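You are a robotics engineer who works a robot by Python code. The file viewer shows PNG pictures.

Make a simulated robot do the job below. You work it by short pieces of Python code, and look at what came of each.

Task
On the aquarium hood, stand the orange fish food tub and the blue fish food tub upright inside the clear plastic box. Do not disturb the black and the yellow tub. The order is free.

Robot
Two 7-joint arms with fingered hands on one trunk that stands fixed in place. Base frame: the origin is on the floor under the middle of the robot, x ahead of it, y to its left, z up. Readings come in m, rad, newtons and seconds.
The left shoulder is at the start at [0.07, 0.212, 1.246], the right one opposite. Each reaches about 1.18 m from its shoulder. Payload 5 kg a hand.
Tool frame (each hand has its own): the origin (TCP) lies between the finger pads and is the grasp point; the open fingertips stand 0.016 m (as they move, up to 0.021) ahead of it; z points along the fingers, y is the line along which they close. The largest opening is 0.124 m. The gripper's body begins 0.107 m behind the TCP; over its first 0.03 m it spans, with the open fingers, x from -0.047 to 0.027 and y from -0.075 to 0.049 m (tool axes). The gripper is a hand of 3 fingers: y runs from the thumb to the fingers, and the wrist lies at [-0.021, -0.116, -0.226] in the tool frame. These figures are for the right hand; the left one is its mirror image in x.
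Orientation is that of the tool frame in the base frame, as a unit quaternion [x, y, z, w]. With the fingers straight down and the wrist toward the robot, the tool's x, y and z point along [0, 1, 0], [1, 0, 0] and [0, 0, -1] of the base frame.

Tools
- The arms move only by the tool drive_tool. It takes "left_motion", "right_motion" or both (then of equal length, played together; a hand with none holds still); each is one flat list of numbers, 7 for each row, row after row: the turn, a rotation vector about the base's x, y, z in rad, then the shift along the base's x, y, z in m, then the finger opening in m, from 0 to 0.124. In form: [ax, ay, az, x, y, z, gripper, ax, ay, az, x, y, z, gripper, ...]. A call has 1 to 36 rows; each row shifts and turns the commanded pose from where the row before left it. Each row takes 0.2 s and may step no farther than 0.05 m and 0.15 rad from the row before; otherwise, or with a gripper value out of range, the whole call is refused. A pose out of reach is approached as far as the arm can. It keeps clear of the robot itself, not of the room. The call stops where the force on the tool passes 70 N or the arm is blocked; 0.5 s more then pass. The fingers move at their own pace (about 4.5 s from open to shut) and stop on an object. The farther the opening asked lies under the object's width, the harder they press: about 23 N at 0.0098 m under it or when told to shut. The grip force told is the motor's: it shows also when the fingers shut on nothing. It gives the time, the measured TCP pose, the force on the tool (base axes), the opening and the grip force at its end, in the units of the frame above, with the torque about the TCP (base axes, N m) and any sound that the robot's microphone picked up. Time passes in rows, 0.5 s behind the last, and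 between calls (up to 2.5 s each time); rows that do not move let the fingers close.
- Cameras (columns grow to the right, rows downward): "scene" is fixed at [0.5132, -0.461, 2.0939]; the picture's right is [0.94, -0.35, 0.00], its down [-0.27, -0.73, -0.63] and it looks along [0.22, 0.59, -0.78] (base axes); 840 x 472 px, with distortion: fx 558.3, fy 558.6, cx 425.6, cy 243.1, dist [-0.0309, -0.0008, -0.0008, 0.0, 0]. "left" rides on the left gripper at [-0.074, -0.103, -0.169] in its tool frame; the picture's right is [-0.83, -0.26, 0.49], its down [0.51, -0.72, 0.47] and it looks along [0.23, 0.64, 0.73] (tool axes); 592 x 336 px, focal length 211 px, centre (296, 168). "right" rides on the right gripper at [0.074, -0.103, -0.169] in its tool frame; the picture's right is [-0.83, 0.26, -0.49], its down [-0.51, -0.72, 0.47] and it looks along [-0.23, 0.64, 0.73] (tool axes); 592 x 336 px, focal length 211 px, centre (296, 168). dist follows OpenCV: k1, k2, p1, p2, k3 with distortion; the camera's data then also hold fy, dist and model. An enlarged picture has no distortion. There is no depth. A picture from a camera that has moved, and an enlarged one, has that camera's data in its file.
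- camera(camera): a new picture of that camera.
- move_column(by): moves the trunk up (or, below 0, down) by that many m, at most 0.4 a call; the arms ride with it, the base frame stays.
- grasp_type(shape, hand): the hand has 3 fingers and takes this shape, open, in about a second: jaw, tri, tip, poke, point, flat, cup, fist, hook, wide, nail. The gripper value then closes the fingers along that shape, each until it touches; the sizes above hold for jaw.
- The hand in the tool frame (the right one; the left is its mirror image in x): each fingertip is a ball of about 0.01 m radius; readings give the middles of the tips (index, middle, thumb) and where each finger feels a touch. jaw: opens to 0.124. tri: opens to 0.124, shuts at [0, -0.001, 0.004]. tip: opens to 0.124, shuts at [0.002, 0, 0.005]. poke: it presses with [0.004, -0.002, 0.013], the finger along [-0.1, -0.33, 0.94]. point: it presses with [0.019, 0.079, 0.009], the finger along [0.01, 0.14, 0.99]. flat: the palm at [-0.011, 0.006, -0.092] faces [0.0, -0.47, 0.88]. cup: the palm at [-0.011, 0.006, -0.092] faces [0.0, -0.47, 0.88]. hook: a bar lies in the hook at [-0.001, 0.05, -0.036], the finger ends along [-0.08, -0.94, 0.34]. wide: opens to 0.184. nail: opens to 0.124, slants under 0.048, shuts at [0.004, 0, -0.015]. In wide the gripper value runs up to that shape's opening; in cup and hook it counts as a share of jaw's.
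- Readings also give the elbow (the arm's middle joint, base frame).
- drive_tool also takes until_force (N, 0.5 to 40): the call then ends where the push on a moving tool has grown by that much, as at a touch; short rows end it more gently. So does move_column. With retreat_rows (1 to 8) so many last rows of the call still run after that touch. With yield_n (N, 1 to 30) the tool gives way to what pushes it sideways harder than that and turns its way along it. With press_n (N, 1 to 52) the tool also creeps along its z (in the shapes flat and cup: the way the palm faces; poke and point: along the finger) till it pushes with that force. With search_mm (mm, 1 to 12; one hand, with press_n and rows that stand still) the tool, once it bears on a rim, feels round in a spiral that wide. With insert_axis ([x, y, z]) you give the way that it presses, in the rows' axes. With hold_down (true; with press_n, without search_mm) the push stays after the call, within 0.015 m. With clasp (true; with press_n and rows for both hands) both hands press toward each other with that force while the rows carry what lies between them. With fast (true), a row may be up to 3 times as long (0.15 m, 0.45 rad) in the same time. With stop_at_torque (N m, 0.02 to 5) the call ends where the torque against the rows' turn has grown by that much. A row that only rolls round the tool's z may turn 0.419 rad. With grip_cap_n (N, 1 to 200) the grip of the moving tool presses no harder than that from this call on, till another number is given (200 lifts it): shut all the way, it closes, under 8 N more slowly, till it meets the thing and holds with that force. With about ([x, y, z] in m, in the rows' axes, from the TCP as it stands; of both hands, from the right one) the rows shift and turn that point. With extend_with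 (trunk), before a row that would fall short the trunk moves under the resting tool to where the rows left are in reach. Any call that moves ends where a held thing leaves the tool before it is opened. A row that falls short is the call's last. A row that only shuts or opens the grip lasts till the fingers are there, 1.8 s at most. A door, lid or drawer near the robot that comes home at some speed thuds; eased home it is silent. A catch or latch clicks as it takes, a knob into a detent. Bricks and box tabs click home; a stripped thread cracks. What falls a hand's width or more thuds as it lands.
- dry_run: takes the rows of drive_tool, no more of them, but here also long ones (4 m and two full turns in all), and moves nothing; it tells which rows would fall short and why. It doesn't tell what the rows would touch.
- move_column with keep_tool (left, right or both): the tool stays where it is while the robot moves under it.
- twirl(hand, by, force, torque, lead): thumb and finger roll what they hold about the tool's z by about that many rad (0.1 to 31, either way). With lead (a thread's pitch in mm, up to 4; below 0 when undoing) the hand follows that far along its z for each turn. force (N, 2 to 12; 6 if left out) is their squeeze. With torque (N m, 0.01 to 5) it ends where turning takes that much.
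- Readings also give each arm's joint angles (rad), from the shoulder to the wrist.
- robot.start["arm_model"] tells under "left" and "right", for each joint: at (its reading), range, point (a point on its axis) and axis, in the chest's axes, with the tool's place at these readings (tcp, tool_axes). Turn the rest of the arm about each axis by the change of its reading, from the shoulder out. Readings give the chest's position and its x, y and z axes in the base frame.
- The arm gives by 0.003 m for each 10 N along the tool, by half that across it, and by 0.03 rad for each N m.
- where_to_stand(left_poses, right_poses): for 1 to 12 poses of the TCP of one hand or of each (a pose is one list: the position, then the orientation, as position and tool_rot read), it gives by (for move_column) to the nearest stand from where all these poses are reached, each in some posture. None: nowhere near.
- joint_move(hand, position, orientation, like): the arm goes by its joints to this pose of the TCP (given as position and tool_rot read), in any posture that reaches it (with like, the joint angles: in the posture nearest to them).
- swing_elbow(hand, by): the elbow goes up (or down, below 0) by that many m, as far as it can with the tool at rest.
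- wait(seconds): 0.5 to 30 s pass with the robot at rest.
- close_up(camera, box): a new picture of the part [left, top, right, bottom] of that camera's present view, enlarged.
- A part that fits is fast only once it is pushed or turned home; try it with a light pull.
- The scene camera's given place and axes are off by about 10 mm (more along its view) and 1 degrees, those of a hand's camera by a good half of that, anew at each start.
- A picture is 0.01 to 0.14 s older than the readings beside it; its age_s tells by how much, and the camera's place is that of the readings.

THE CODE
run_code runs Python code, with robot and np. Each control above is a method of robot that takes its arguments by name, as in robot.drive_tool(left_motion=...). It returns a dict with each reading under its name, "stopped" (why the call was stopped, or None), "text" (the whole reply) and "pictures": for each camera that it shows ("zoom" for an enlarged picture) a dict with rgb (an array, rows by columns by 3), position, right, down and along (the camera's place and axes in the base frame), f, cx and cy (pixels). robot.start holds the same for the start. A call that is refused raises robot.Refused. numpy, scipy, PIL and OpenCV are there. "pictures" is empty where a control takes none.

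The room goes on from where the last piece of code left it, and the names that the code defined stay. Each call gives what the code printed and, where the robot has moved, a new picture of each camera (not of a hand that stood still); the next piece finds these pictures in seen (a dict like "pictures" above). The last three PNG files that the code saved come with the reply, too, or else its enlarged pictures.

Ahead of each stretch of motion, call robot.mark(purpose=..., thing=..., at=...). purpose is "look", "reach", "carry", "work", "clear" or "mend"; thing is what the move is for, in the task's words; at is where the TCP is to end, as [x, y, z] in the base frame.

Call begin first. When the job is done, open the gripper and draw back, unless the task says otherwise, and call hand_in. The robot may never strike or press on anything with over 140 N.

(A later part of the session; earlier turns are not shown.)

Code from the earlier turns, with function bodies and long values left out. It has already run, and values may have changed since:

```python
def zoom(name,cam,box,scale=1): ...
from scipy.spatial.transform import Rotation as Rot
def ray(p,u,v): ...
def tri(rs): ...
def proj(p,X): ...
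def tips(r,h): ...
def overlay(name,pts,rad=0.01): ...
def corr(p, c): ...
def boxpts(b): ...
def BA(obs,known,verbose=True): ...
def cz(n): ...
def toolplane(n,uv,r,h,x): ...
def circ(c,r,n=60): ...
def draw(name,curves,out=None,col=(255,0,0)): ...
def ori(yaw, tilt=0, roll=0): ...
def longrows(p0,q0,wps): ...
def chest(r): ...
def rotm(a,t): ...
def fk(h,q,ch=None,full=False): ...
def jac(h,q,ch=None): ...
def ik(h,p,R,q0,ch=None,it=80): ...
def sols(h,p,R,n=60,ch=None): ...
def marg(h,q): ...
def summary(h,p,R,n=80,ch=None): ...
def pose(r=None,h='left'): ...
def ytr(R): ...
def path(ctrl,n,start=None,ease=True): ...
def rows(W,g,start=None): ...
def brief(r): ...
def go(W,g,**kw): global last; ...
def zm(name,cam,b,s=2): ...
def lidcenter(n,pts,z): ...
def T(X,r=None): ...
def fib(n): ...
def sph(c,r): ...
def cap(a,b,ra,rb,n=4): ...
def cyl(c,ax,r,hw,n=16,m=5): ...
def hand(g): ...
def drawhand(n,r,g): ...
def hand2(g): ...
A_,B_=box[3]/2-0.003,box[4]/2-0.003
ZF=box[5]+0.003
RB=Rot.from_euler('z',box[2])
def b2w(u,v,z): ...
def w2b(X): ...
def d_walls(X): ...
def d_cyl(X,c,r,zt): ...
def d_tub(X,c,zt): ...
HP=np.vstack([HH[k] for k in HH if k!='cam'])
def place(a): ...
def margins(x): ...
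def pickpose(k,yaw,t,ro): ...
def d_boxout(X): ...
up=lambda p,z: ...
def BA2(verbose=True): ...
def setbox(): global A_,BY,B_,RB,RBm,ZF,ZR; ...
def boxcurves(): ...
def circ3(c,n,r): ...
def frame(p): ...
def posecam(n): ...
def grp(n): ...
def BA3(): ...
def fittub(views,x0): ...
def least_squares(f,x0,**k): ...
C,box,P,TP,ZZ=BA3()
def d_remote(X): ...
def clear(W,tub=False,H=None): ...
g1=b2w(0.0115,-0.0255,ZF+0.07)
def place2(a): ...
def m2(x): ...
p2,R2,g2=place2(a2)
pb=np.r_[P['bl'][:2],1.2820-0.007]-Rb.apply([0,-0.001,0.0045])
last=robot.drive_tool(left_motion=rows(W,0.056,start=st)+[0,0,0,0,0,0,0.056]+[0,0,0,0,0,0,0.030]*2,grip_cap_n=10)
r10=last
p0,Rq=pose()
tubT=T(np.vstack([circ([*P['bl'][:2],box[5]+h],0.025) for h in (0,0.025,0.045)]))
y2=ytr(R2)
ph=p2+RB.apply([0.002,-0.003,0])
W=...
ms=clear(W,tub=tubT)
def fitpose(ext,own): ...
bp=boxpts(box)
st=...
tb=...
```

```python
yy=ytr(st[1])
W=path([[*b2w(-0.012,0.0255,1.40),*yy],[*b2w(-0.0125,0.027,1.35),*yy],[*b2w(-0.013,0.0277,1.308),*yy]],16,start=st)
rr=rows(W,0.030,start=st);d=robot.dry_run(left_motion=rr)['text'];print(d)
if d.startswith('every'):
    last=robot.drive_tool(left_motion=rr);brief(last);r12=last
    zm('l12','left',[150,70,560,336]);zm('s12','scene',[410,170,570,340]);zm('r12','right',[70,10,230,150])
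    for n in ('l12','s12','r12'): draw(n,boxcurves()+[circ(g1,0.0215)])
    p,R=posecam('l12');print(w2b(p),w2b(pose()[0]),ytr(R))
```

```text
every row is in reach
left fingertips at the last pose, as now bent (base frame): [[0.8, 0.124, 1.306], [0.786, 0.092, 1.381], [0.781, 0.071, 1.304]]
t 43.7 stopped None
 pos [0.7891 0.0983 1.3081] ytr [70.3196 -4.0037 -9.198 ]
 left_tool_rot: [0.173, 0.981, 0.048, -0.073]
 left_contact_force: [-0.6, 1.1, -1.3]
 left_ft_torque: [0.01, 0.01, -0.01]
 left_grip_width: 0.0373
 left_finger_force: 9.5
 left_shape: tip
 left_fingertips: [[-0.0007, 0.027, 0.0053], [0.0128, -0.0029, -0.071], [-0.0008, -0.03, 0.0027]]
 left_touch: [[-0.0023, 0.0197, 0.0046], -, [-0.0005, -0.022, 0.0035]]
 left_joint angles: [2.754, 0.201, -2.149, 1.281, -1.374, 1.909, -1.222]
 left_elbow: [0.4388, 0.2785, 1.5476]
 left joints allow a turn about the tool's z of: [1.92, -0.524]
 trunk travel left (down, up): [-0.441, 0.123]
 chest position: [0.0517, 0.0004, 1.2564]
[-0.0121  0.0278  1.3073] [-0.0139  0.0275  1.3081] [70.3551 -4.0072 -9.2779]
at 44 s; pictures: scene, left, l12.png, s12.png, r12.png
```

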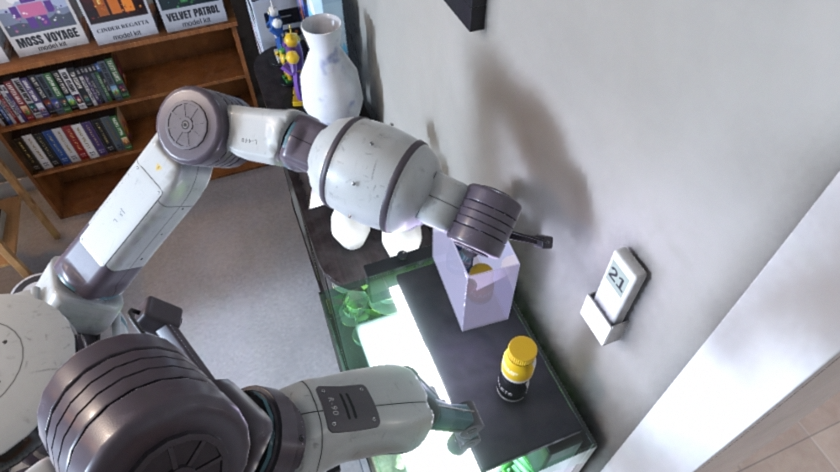

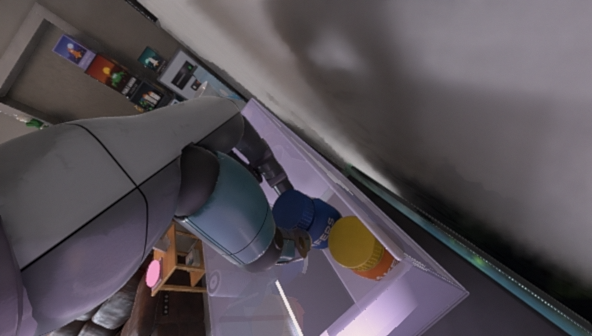

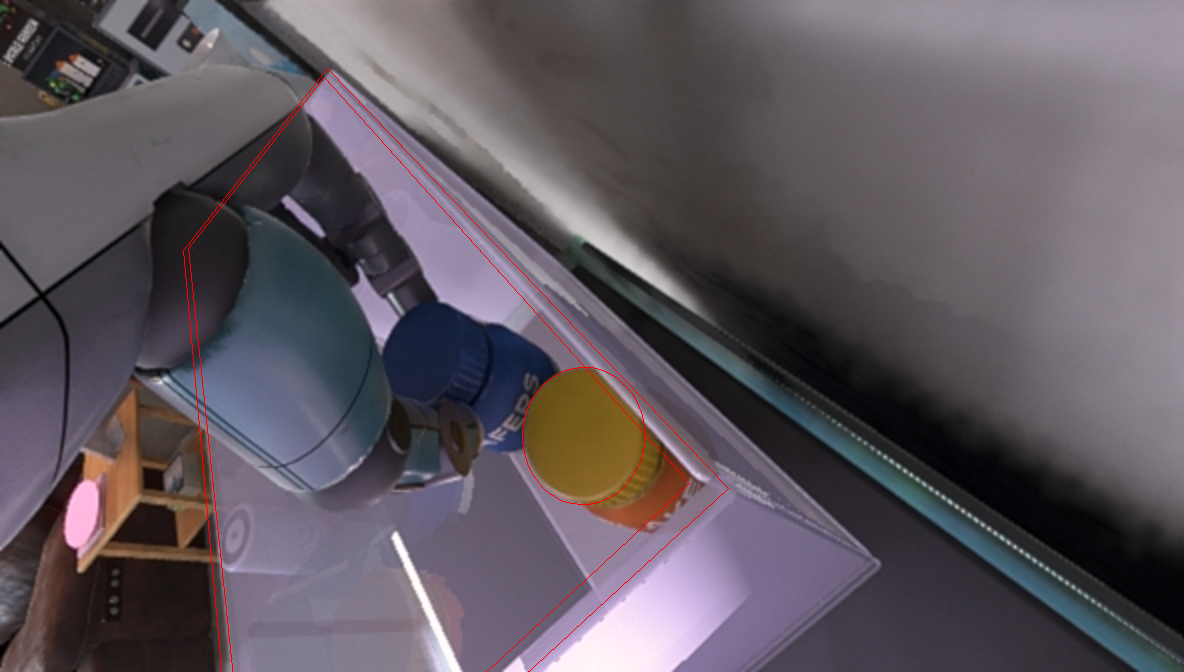

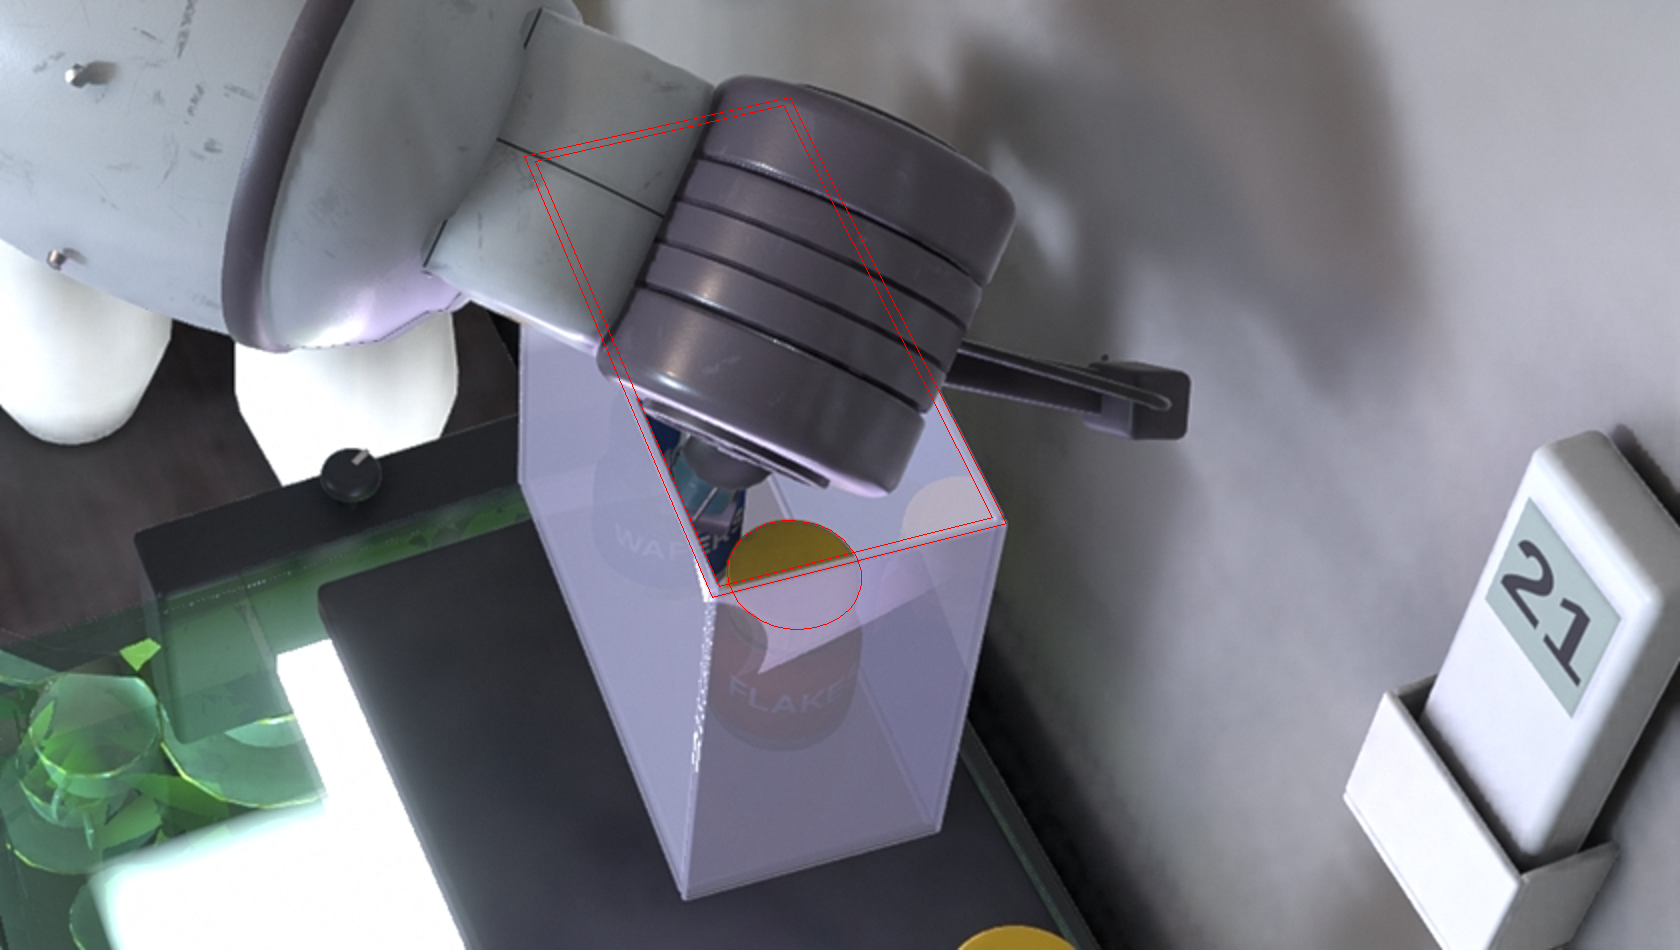

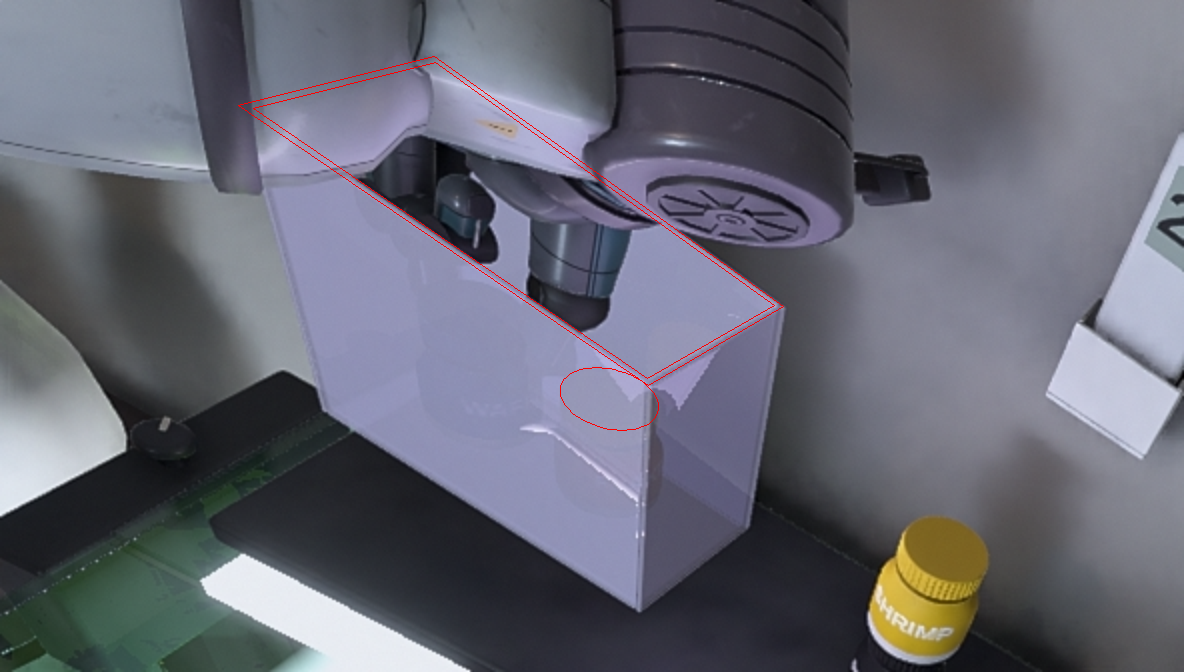

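```python
dv=RB.apply([0,0.0006,0])
dz=[0.005]*4+[0.003,0.002]+[0.0015]*6
rr=[]
for i,z in enumerate(dz): rr+=[0,0,0,*(dv[:2]/4*(i<4)),-z,0.030]
rr=[float(v) for v in rr]
d=robot.dry_run(left_motion=rr)['text'];print(d)
if d.startswith('every'):
    last=robot.drive_tool(left_motion=rr,until_force=2.5);brief(last);r13=last
    zm('l13','left',[150,50,560,336]);zm('s13','scene',[410,200,570,340]);zm('r13','right',[90,40,210,150])
    for n in ('l13','s13','r13'): draw(n,boxcurves()+[circ(g1,0.0215)])
    p,R=posecam('l13');print(w2b(p),w2b(pose()[0]),ytr(R))
```

```text
every row is in reach
left fingertips at the last pose, as now bent (base frame): [[0.8, 0.125, 1.272], [0.786, 0.092, 1.347], [0.781, 0.071, 1.27]]
t 46.1 stopped stopped in row 10 (left hand): the force on the tool changed by as much as was asked; the commanded pose now lies on the row's line, as far along as the tool got
 pos [0.7911 0.1006 1.2819] ytr [70.3196 -4.0037 -9.198 ]
 left_tool_rot: [0.173, 0.981, 0.048, -0.073]
 left_contact_force: [0.3, -0.8, 0.9]
 left_ft_torque: [0.01, 0.01, 0.02]
 left_grip_width: 0.0374
 left_finger_force: 9.8
 left_shape: tip
 left_fingertips: [[-0.0007, 0.027, 0.0053], [0.0128, -0.0029, -0.071], [0.0016, -0.0303, 0.0033]]
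 left_touch: [[-0.0017, 0.02, 0.0041], -, [0.0001, -0.022, 0.0039]]
 left_joint angles: [2.73, 0.213, -2.152, 1.318, -1.386, 1.887, -1.185]
 left_elbow: [0.4465, 0.2823, 1.5345]
 left joints allow a turn about the tool's z of: [1.92, -0.524]
 trunk travel left (down, up): [-0.441, 0.122]
 chest position: [0.0515, 0.0005, 1.2564]
 stopped in row 10 (left hand): the force on the tool changed by as much as was asked; the commanded pose now lies on the row's line, as far along as the tool got
[-0.0122  0.0294  1.2807] [-0.0121  0.03    1.2819] [70.3254 -4.0026 -9.2961]
at 46 s; pictures: scene, left, l13.png, s13.png, r13.png
```

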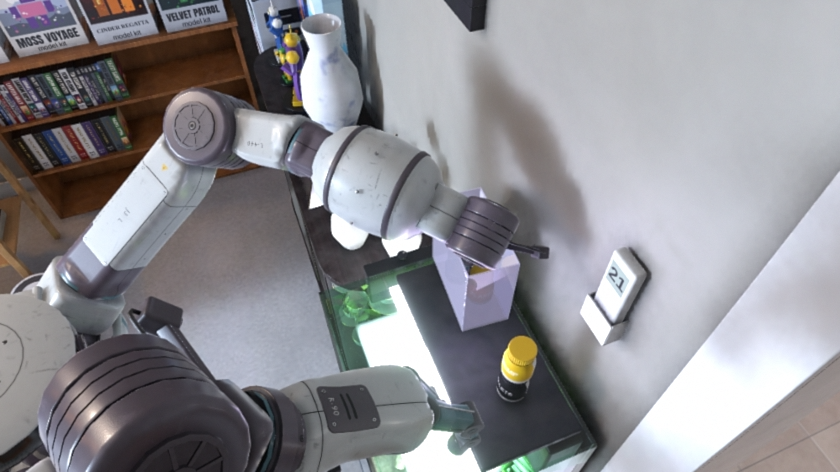

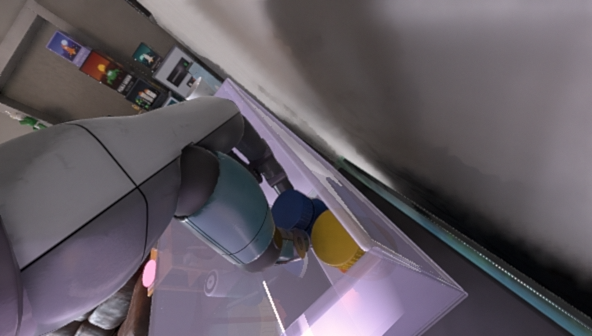

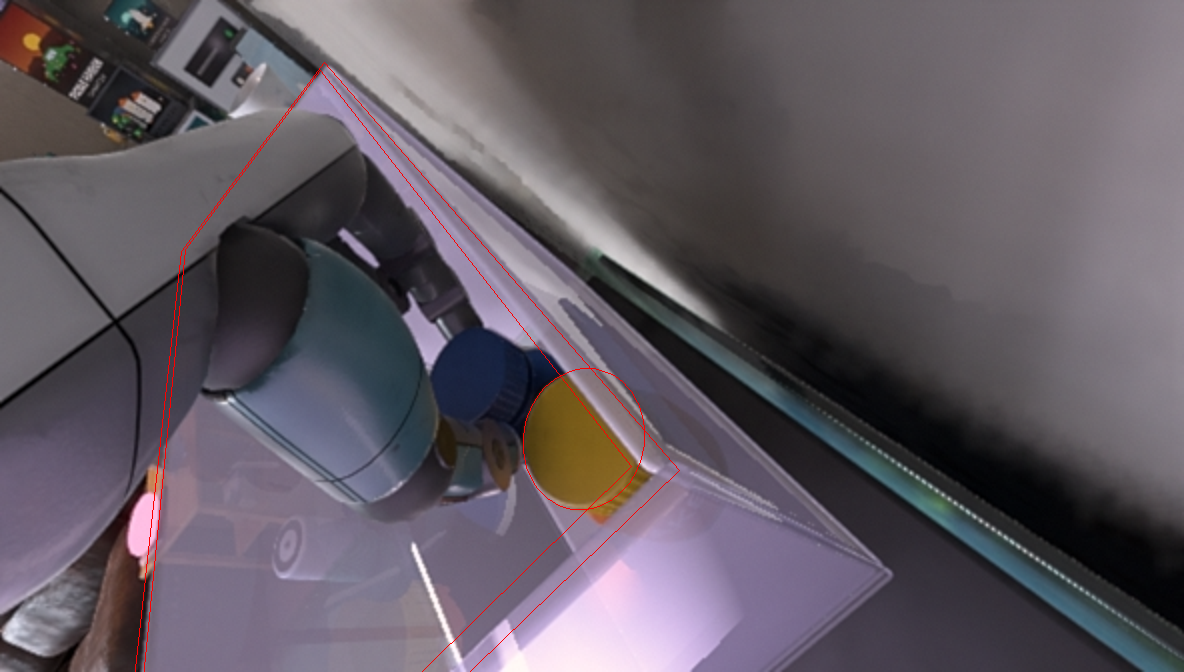

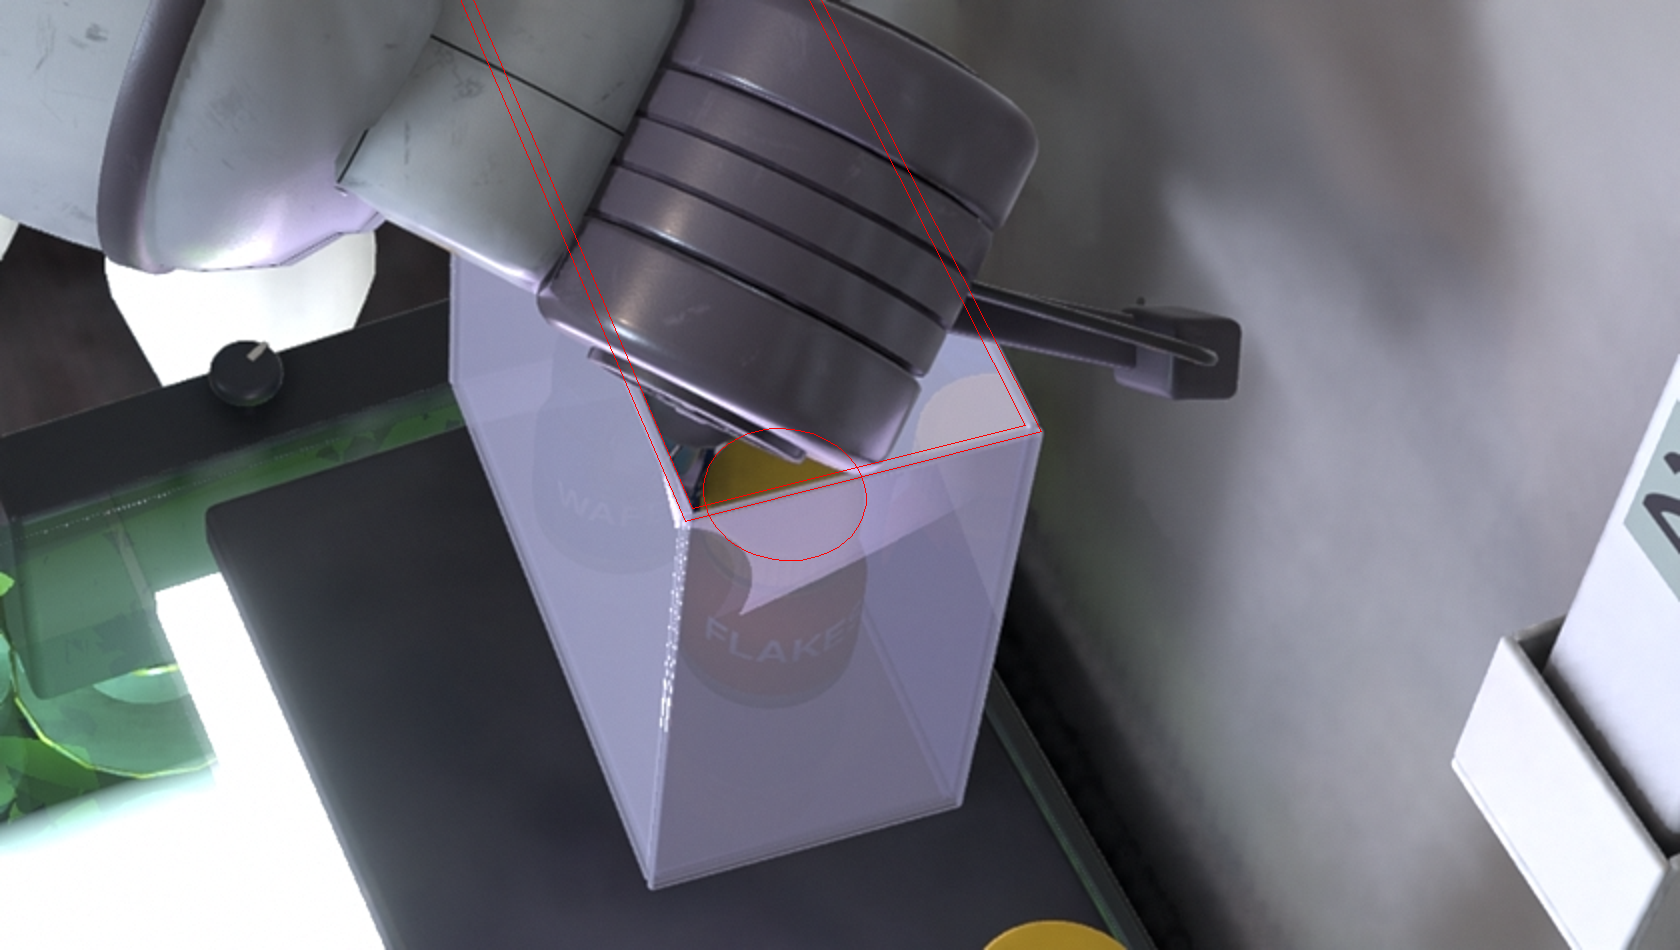

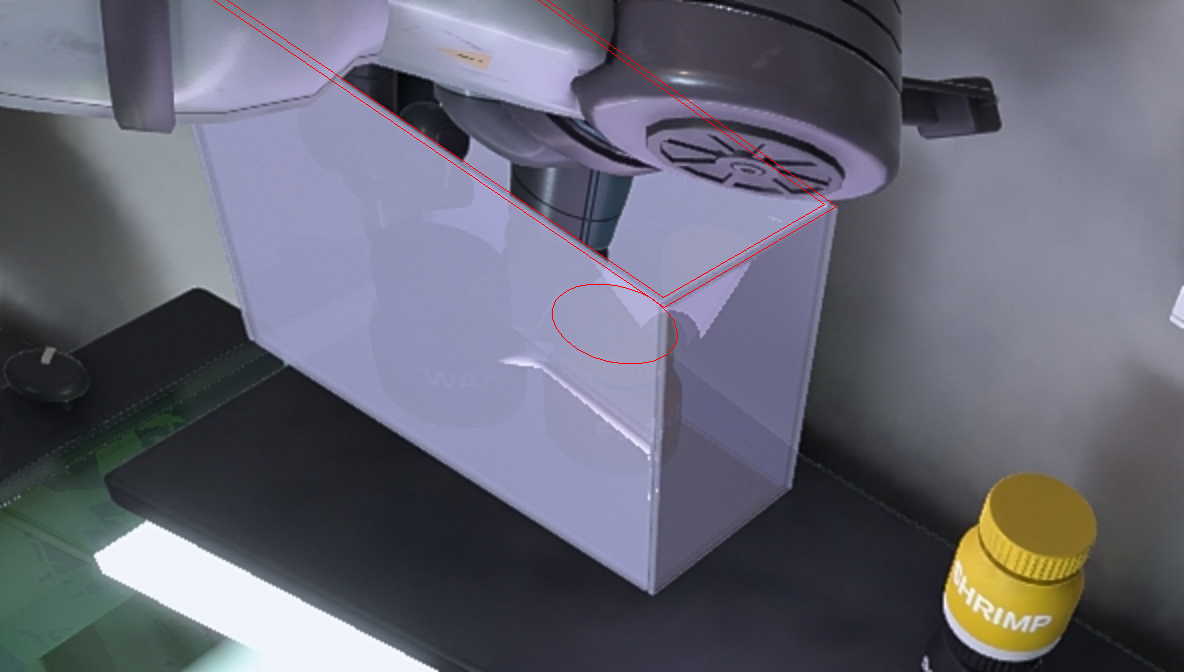

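```python
robot.mark(purpose='clear',thing='blue fish food tub',at=[0.64,0.14,1.48])
st=(b2w(-0.0128,0.029,1.281),pose()[1]);yy=ytr(st[1])
W1=path([[*b2w(-0.0128,0.0288,1.303),*yy]],5,start=st,ease=False)
W1[:,2]=1.281+np.array([0.002,0.006,0.011,0.017,0.024])
s1=(W1[-1,:3],st[1])
W2=path([[*b2w(-0.012,0.026,1.335),*yy],[*b2w(-0.007,0.02,1.39),*yy],[*b2w(-0.008,0.02,1.45),yy[0]-3,-4,-8],[0.64,0.14,1.48,35,-3,0]],400,start=s1,ease=False)
v=np.r_[np.linspace(0.009,0.026,9),[0.027]*6,0.022,0.016,0.01,0.004];W2=W2[np.round(np.cumsum(v)/v.sum()*400).astype(int)-1]
W=np.vstack([W1,W2]);ms=clear(W,H=np.vstack(list(hand2(0.05).values())))
g=np.where(W[:,2]>1.445,0.08,0.050)
rr=rows(W,g,start=st);d=robot.dry_run(left_motion=rr)['text'];print(d)
if d.startswith('every') and ms.min()>1.5:
    last=robot.drive_tool(left_motion=[0,0,0,0,0,0,0.050]);brief(last)
    if last['left_grip_width']>0.047 and last['left_finger_force']<1:
        last=robot.drive_tool(left_motion=rr);brief(last)
        zm('l14','left',[280,60,560,300]);zm('s14','scene',[410,180,570,420]);zm('r14','right',[70,10,260,180])
        for n in ('l14','s14','r14'): draw(n,boxcurves()+[circ(g1,0.0215),circ(b2w(-0.0127,0.028,ZF+.07),0.0215),circ(P['ye'],0.0215)])
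```

```text
stack [108 111 115 120 125 132 139 149 155 155 157 162 172 183 195 209 223 239 256 273 286 296 302 305]
box [  3   3   3   3   3   4   4   5   6   7  12  17  32  40  49  59  66  75  86  98 109 117 122 124]
wall [ 39  39  39  39  39  38  38  38  37  36  35  37  43  66  83 101 119 137 153 170 184 194 200 203]
remote [ 74  74  74  74  74  73  72  71  69  67  65  64  71  92 117 144 173 201 231 261 286 304 315 319]
right [247 245 244 242 241 238 236 233 230 228 225 223 221 217 217 219 222 230 240 242 243 246 248 249]
every row is in reach
left fingertips at the last pose, as now bent (base frame): [[0.663, 0.155, 1.477], [0.627, 0.147, 1.552], [0.615, 0.124, 1.476]]
t 47.6 stopped None
 pos [0.7901 0.1003 1.2823] ytr [70.3196 -4.0037 -9.198 ]
 left_tool_rot: [0.173, 0.981, 0.048, -0.073]
 left_contact_force: [-0.1, -0.3, -0.7]
 left_mean force: [0.17, 0.05, 0.39]
 left_ft_torque: [0.0, 0.01, 0.02]
 left_grip_width: 0.0499
 left_finger_force: 0.0
 left_shape: tip
 left_fingertips: [[-0.0005, 0.0351, 0.0052], [0.0129, -0.0039, -0.0579], [0.0003, -0.0362, 0.0026]]
 left_joint angles: [2.731, 0.211, -2.15, 1.318, -1.384, 1.887, -1.185]
 left_elbow: [0.4465, 0.2823, 1.5345]
 left joints allow a turn about the tool's z of: [1.92, -0.524]
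 trunk travel left (down, up): [-0.441, 0.122]
 chest position: [0.0515, 0.0005, 1.2564]
t 52.9 stopped None
 pos [0.6392 0.14   1.4806] ytr [35.0783 -3.1764 -0.1009]
 left_tool_rot: [0.461, 0.887, 0.025, 0.012]
 left_contact_force: [0.7, 0.1, 0.1]
 left_ft_torque: [-0.04, 0.01, 0.03]
 left_grip_width: 0.0796
 left_finger_force: 0.2
 left_shape: tip
 left_fingertips: [[0.0006, 0.0486, 0.0045], [0.013, -0.0035, -0.0564], [0.0002, -0.0517, 0.0034]]
 left_joint angles: [2.962, 0.609, -1.766, 1.728, -1.492, 1.861, -1.587]
 left_elbow: [0.3219, 0.4546, 1.574]
 left joints allow a turn about the tool's z of: [1.396, -0.175]
 trunk travel left (down, up): [-0.441, 0.122]
 chest position: [0.0515, 0.0006, 1.2568]
at 53 s; pictures: scene, left, l14.png, s14.png, r14.png
```

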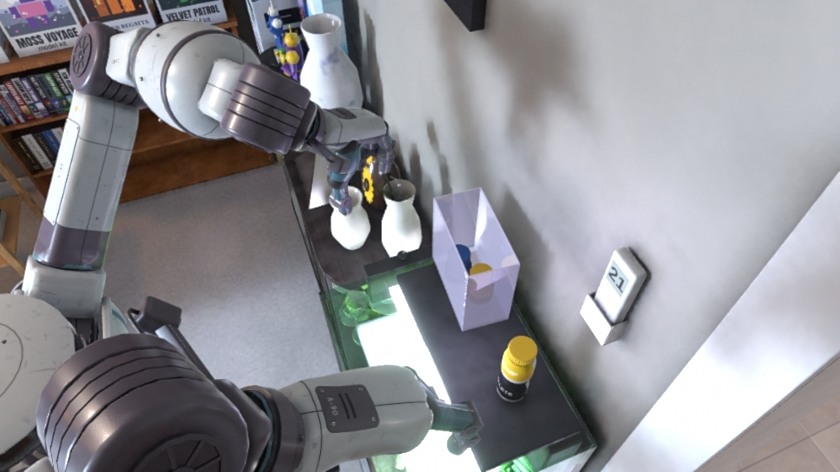

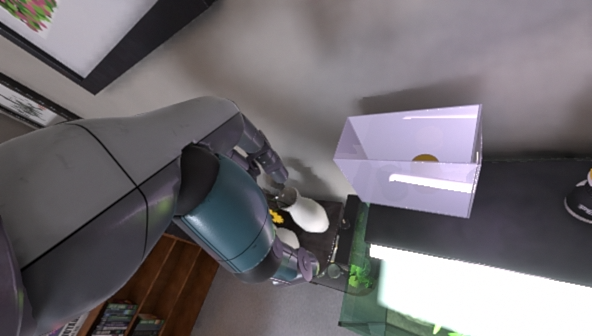

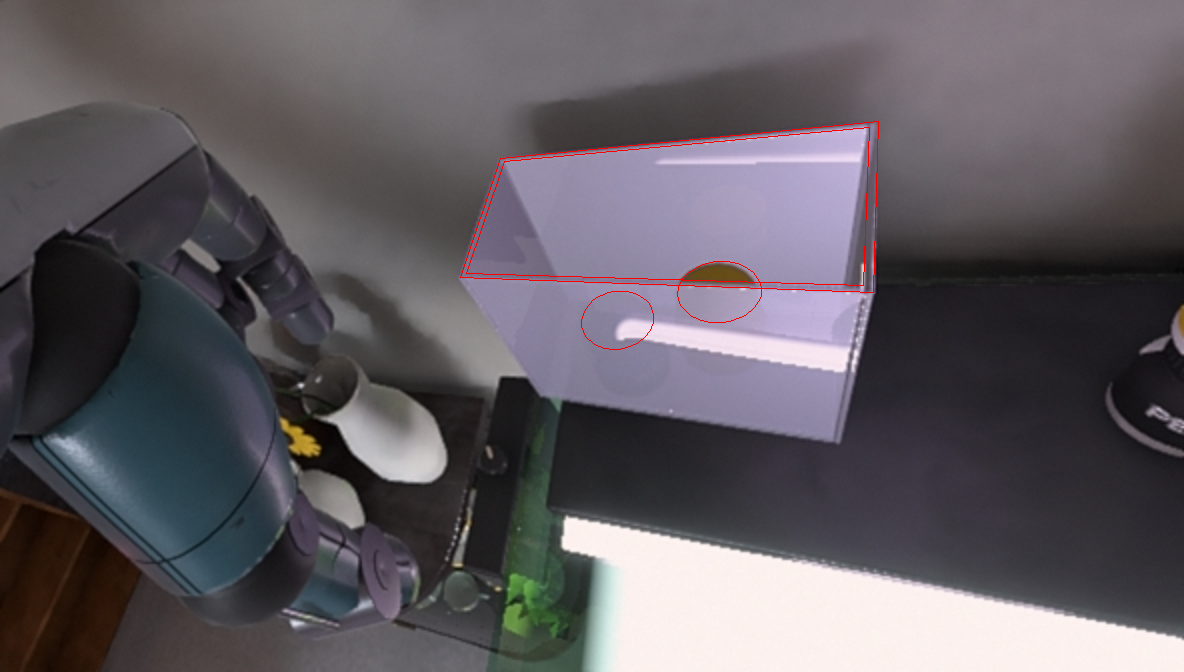

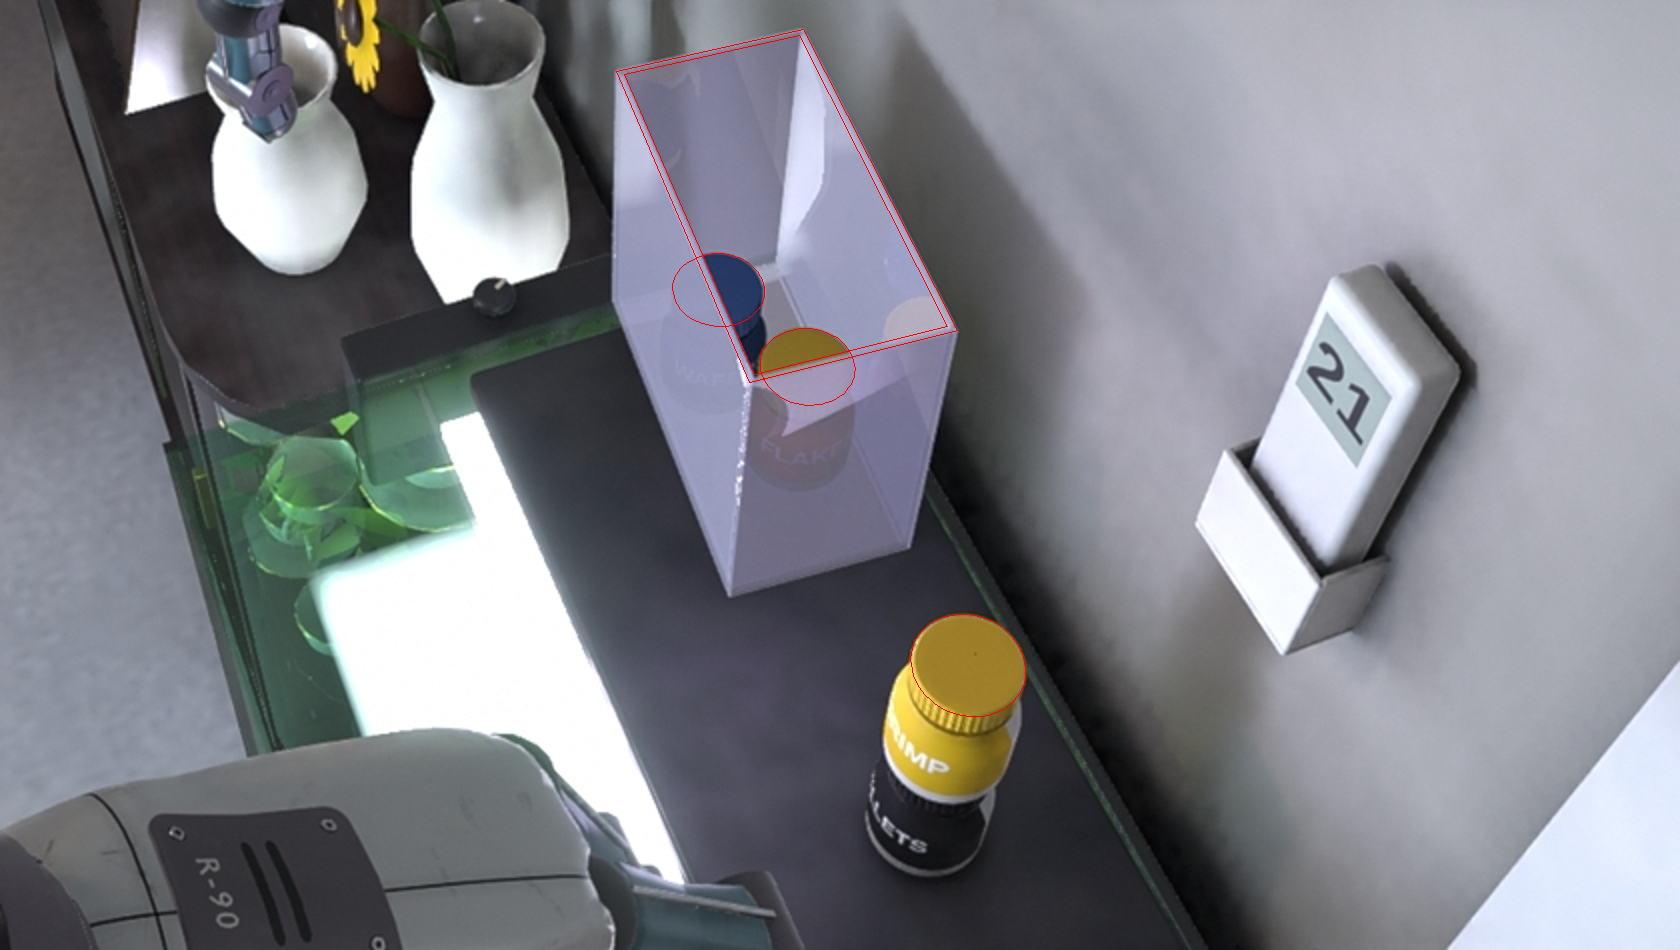

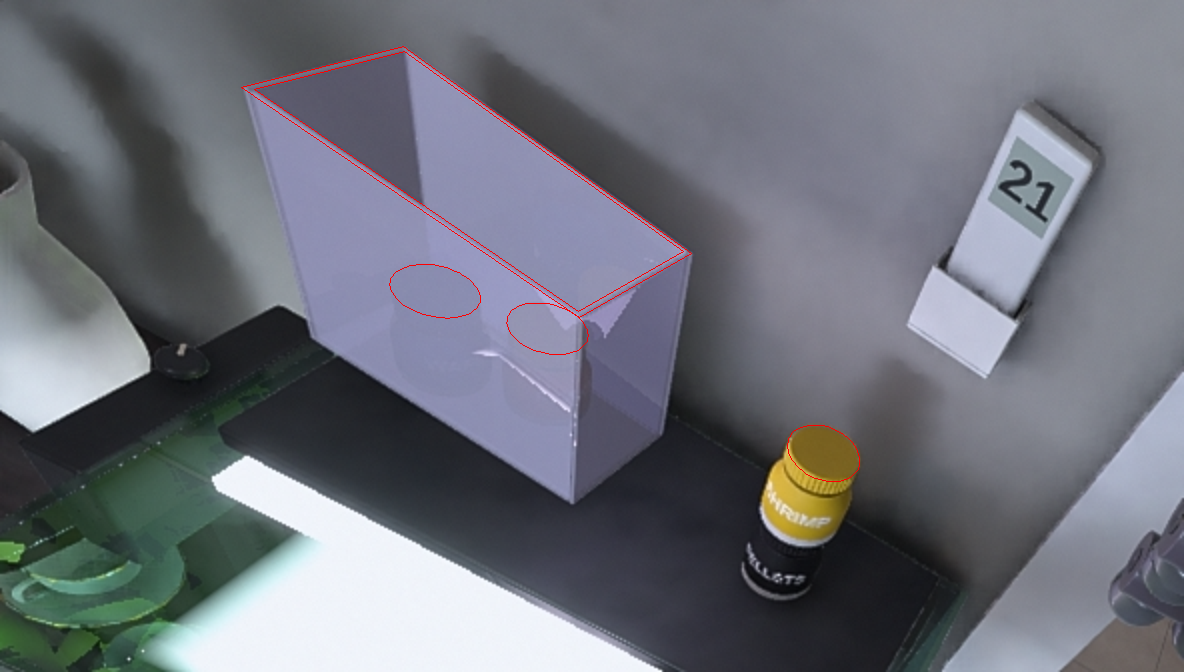

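Request:
hand_in()

```text
Handed in.
```

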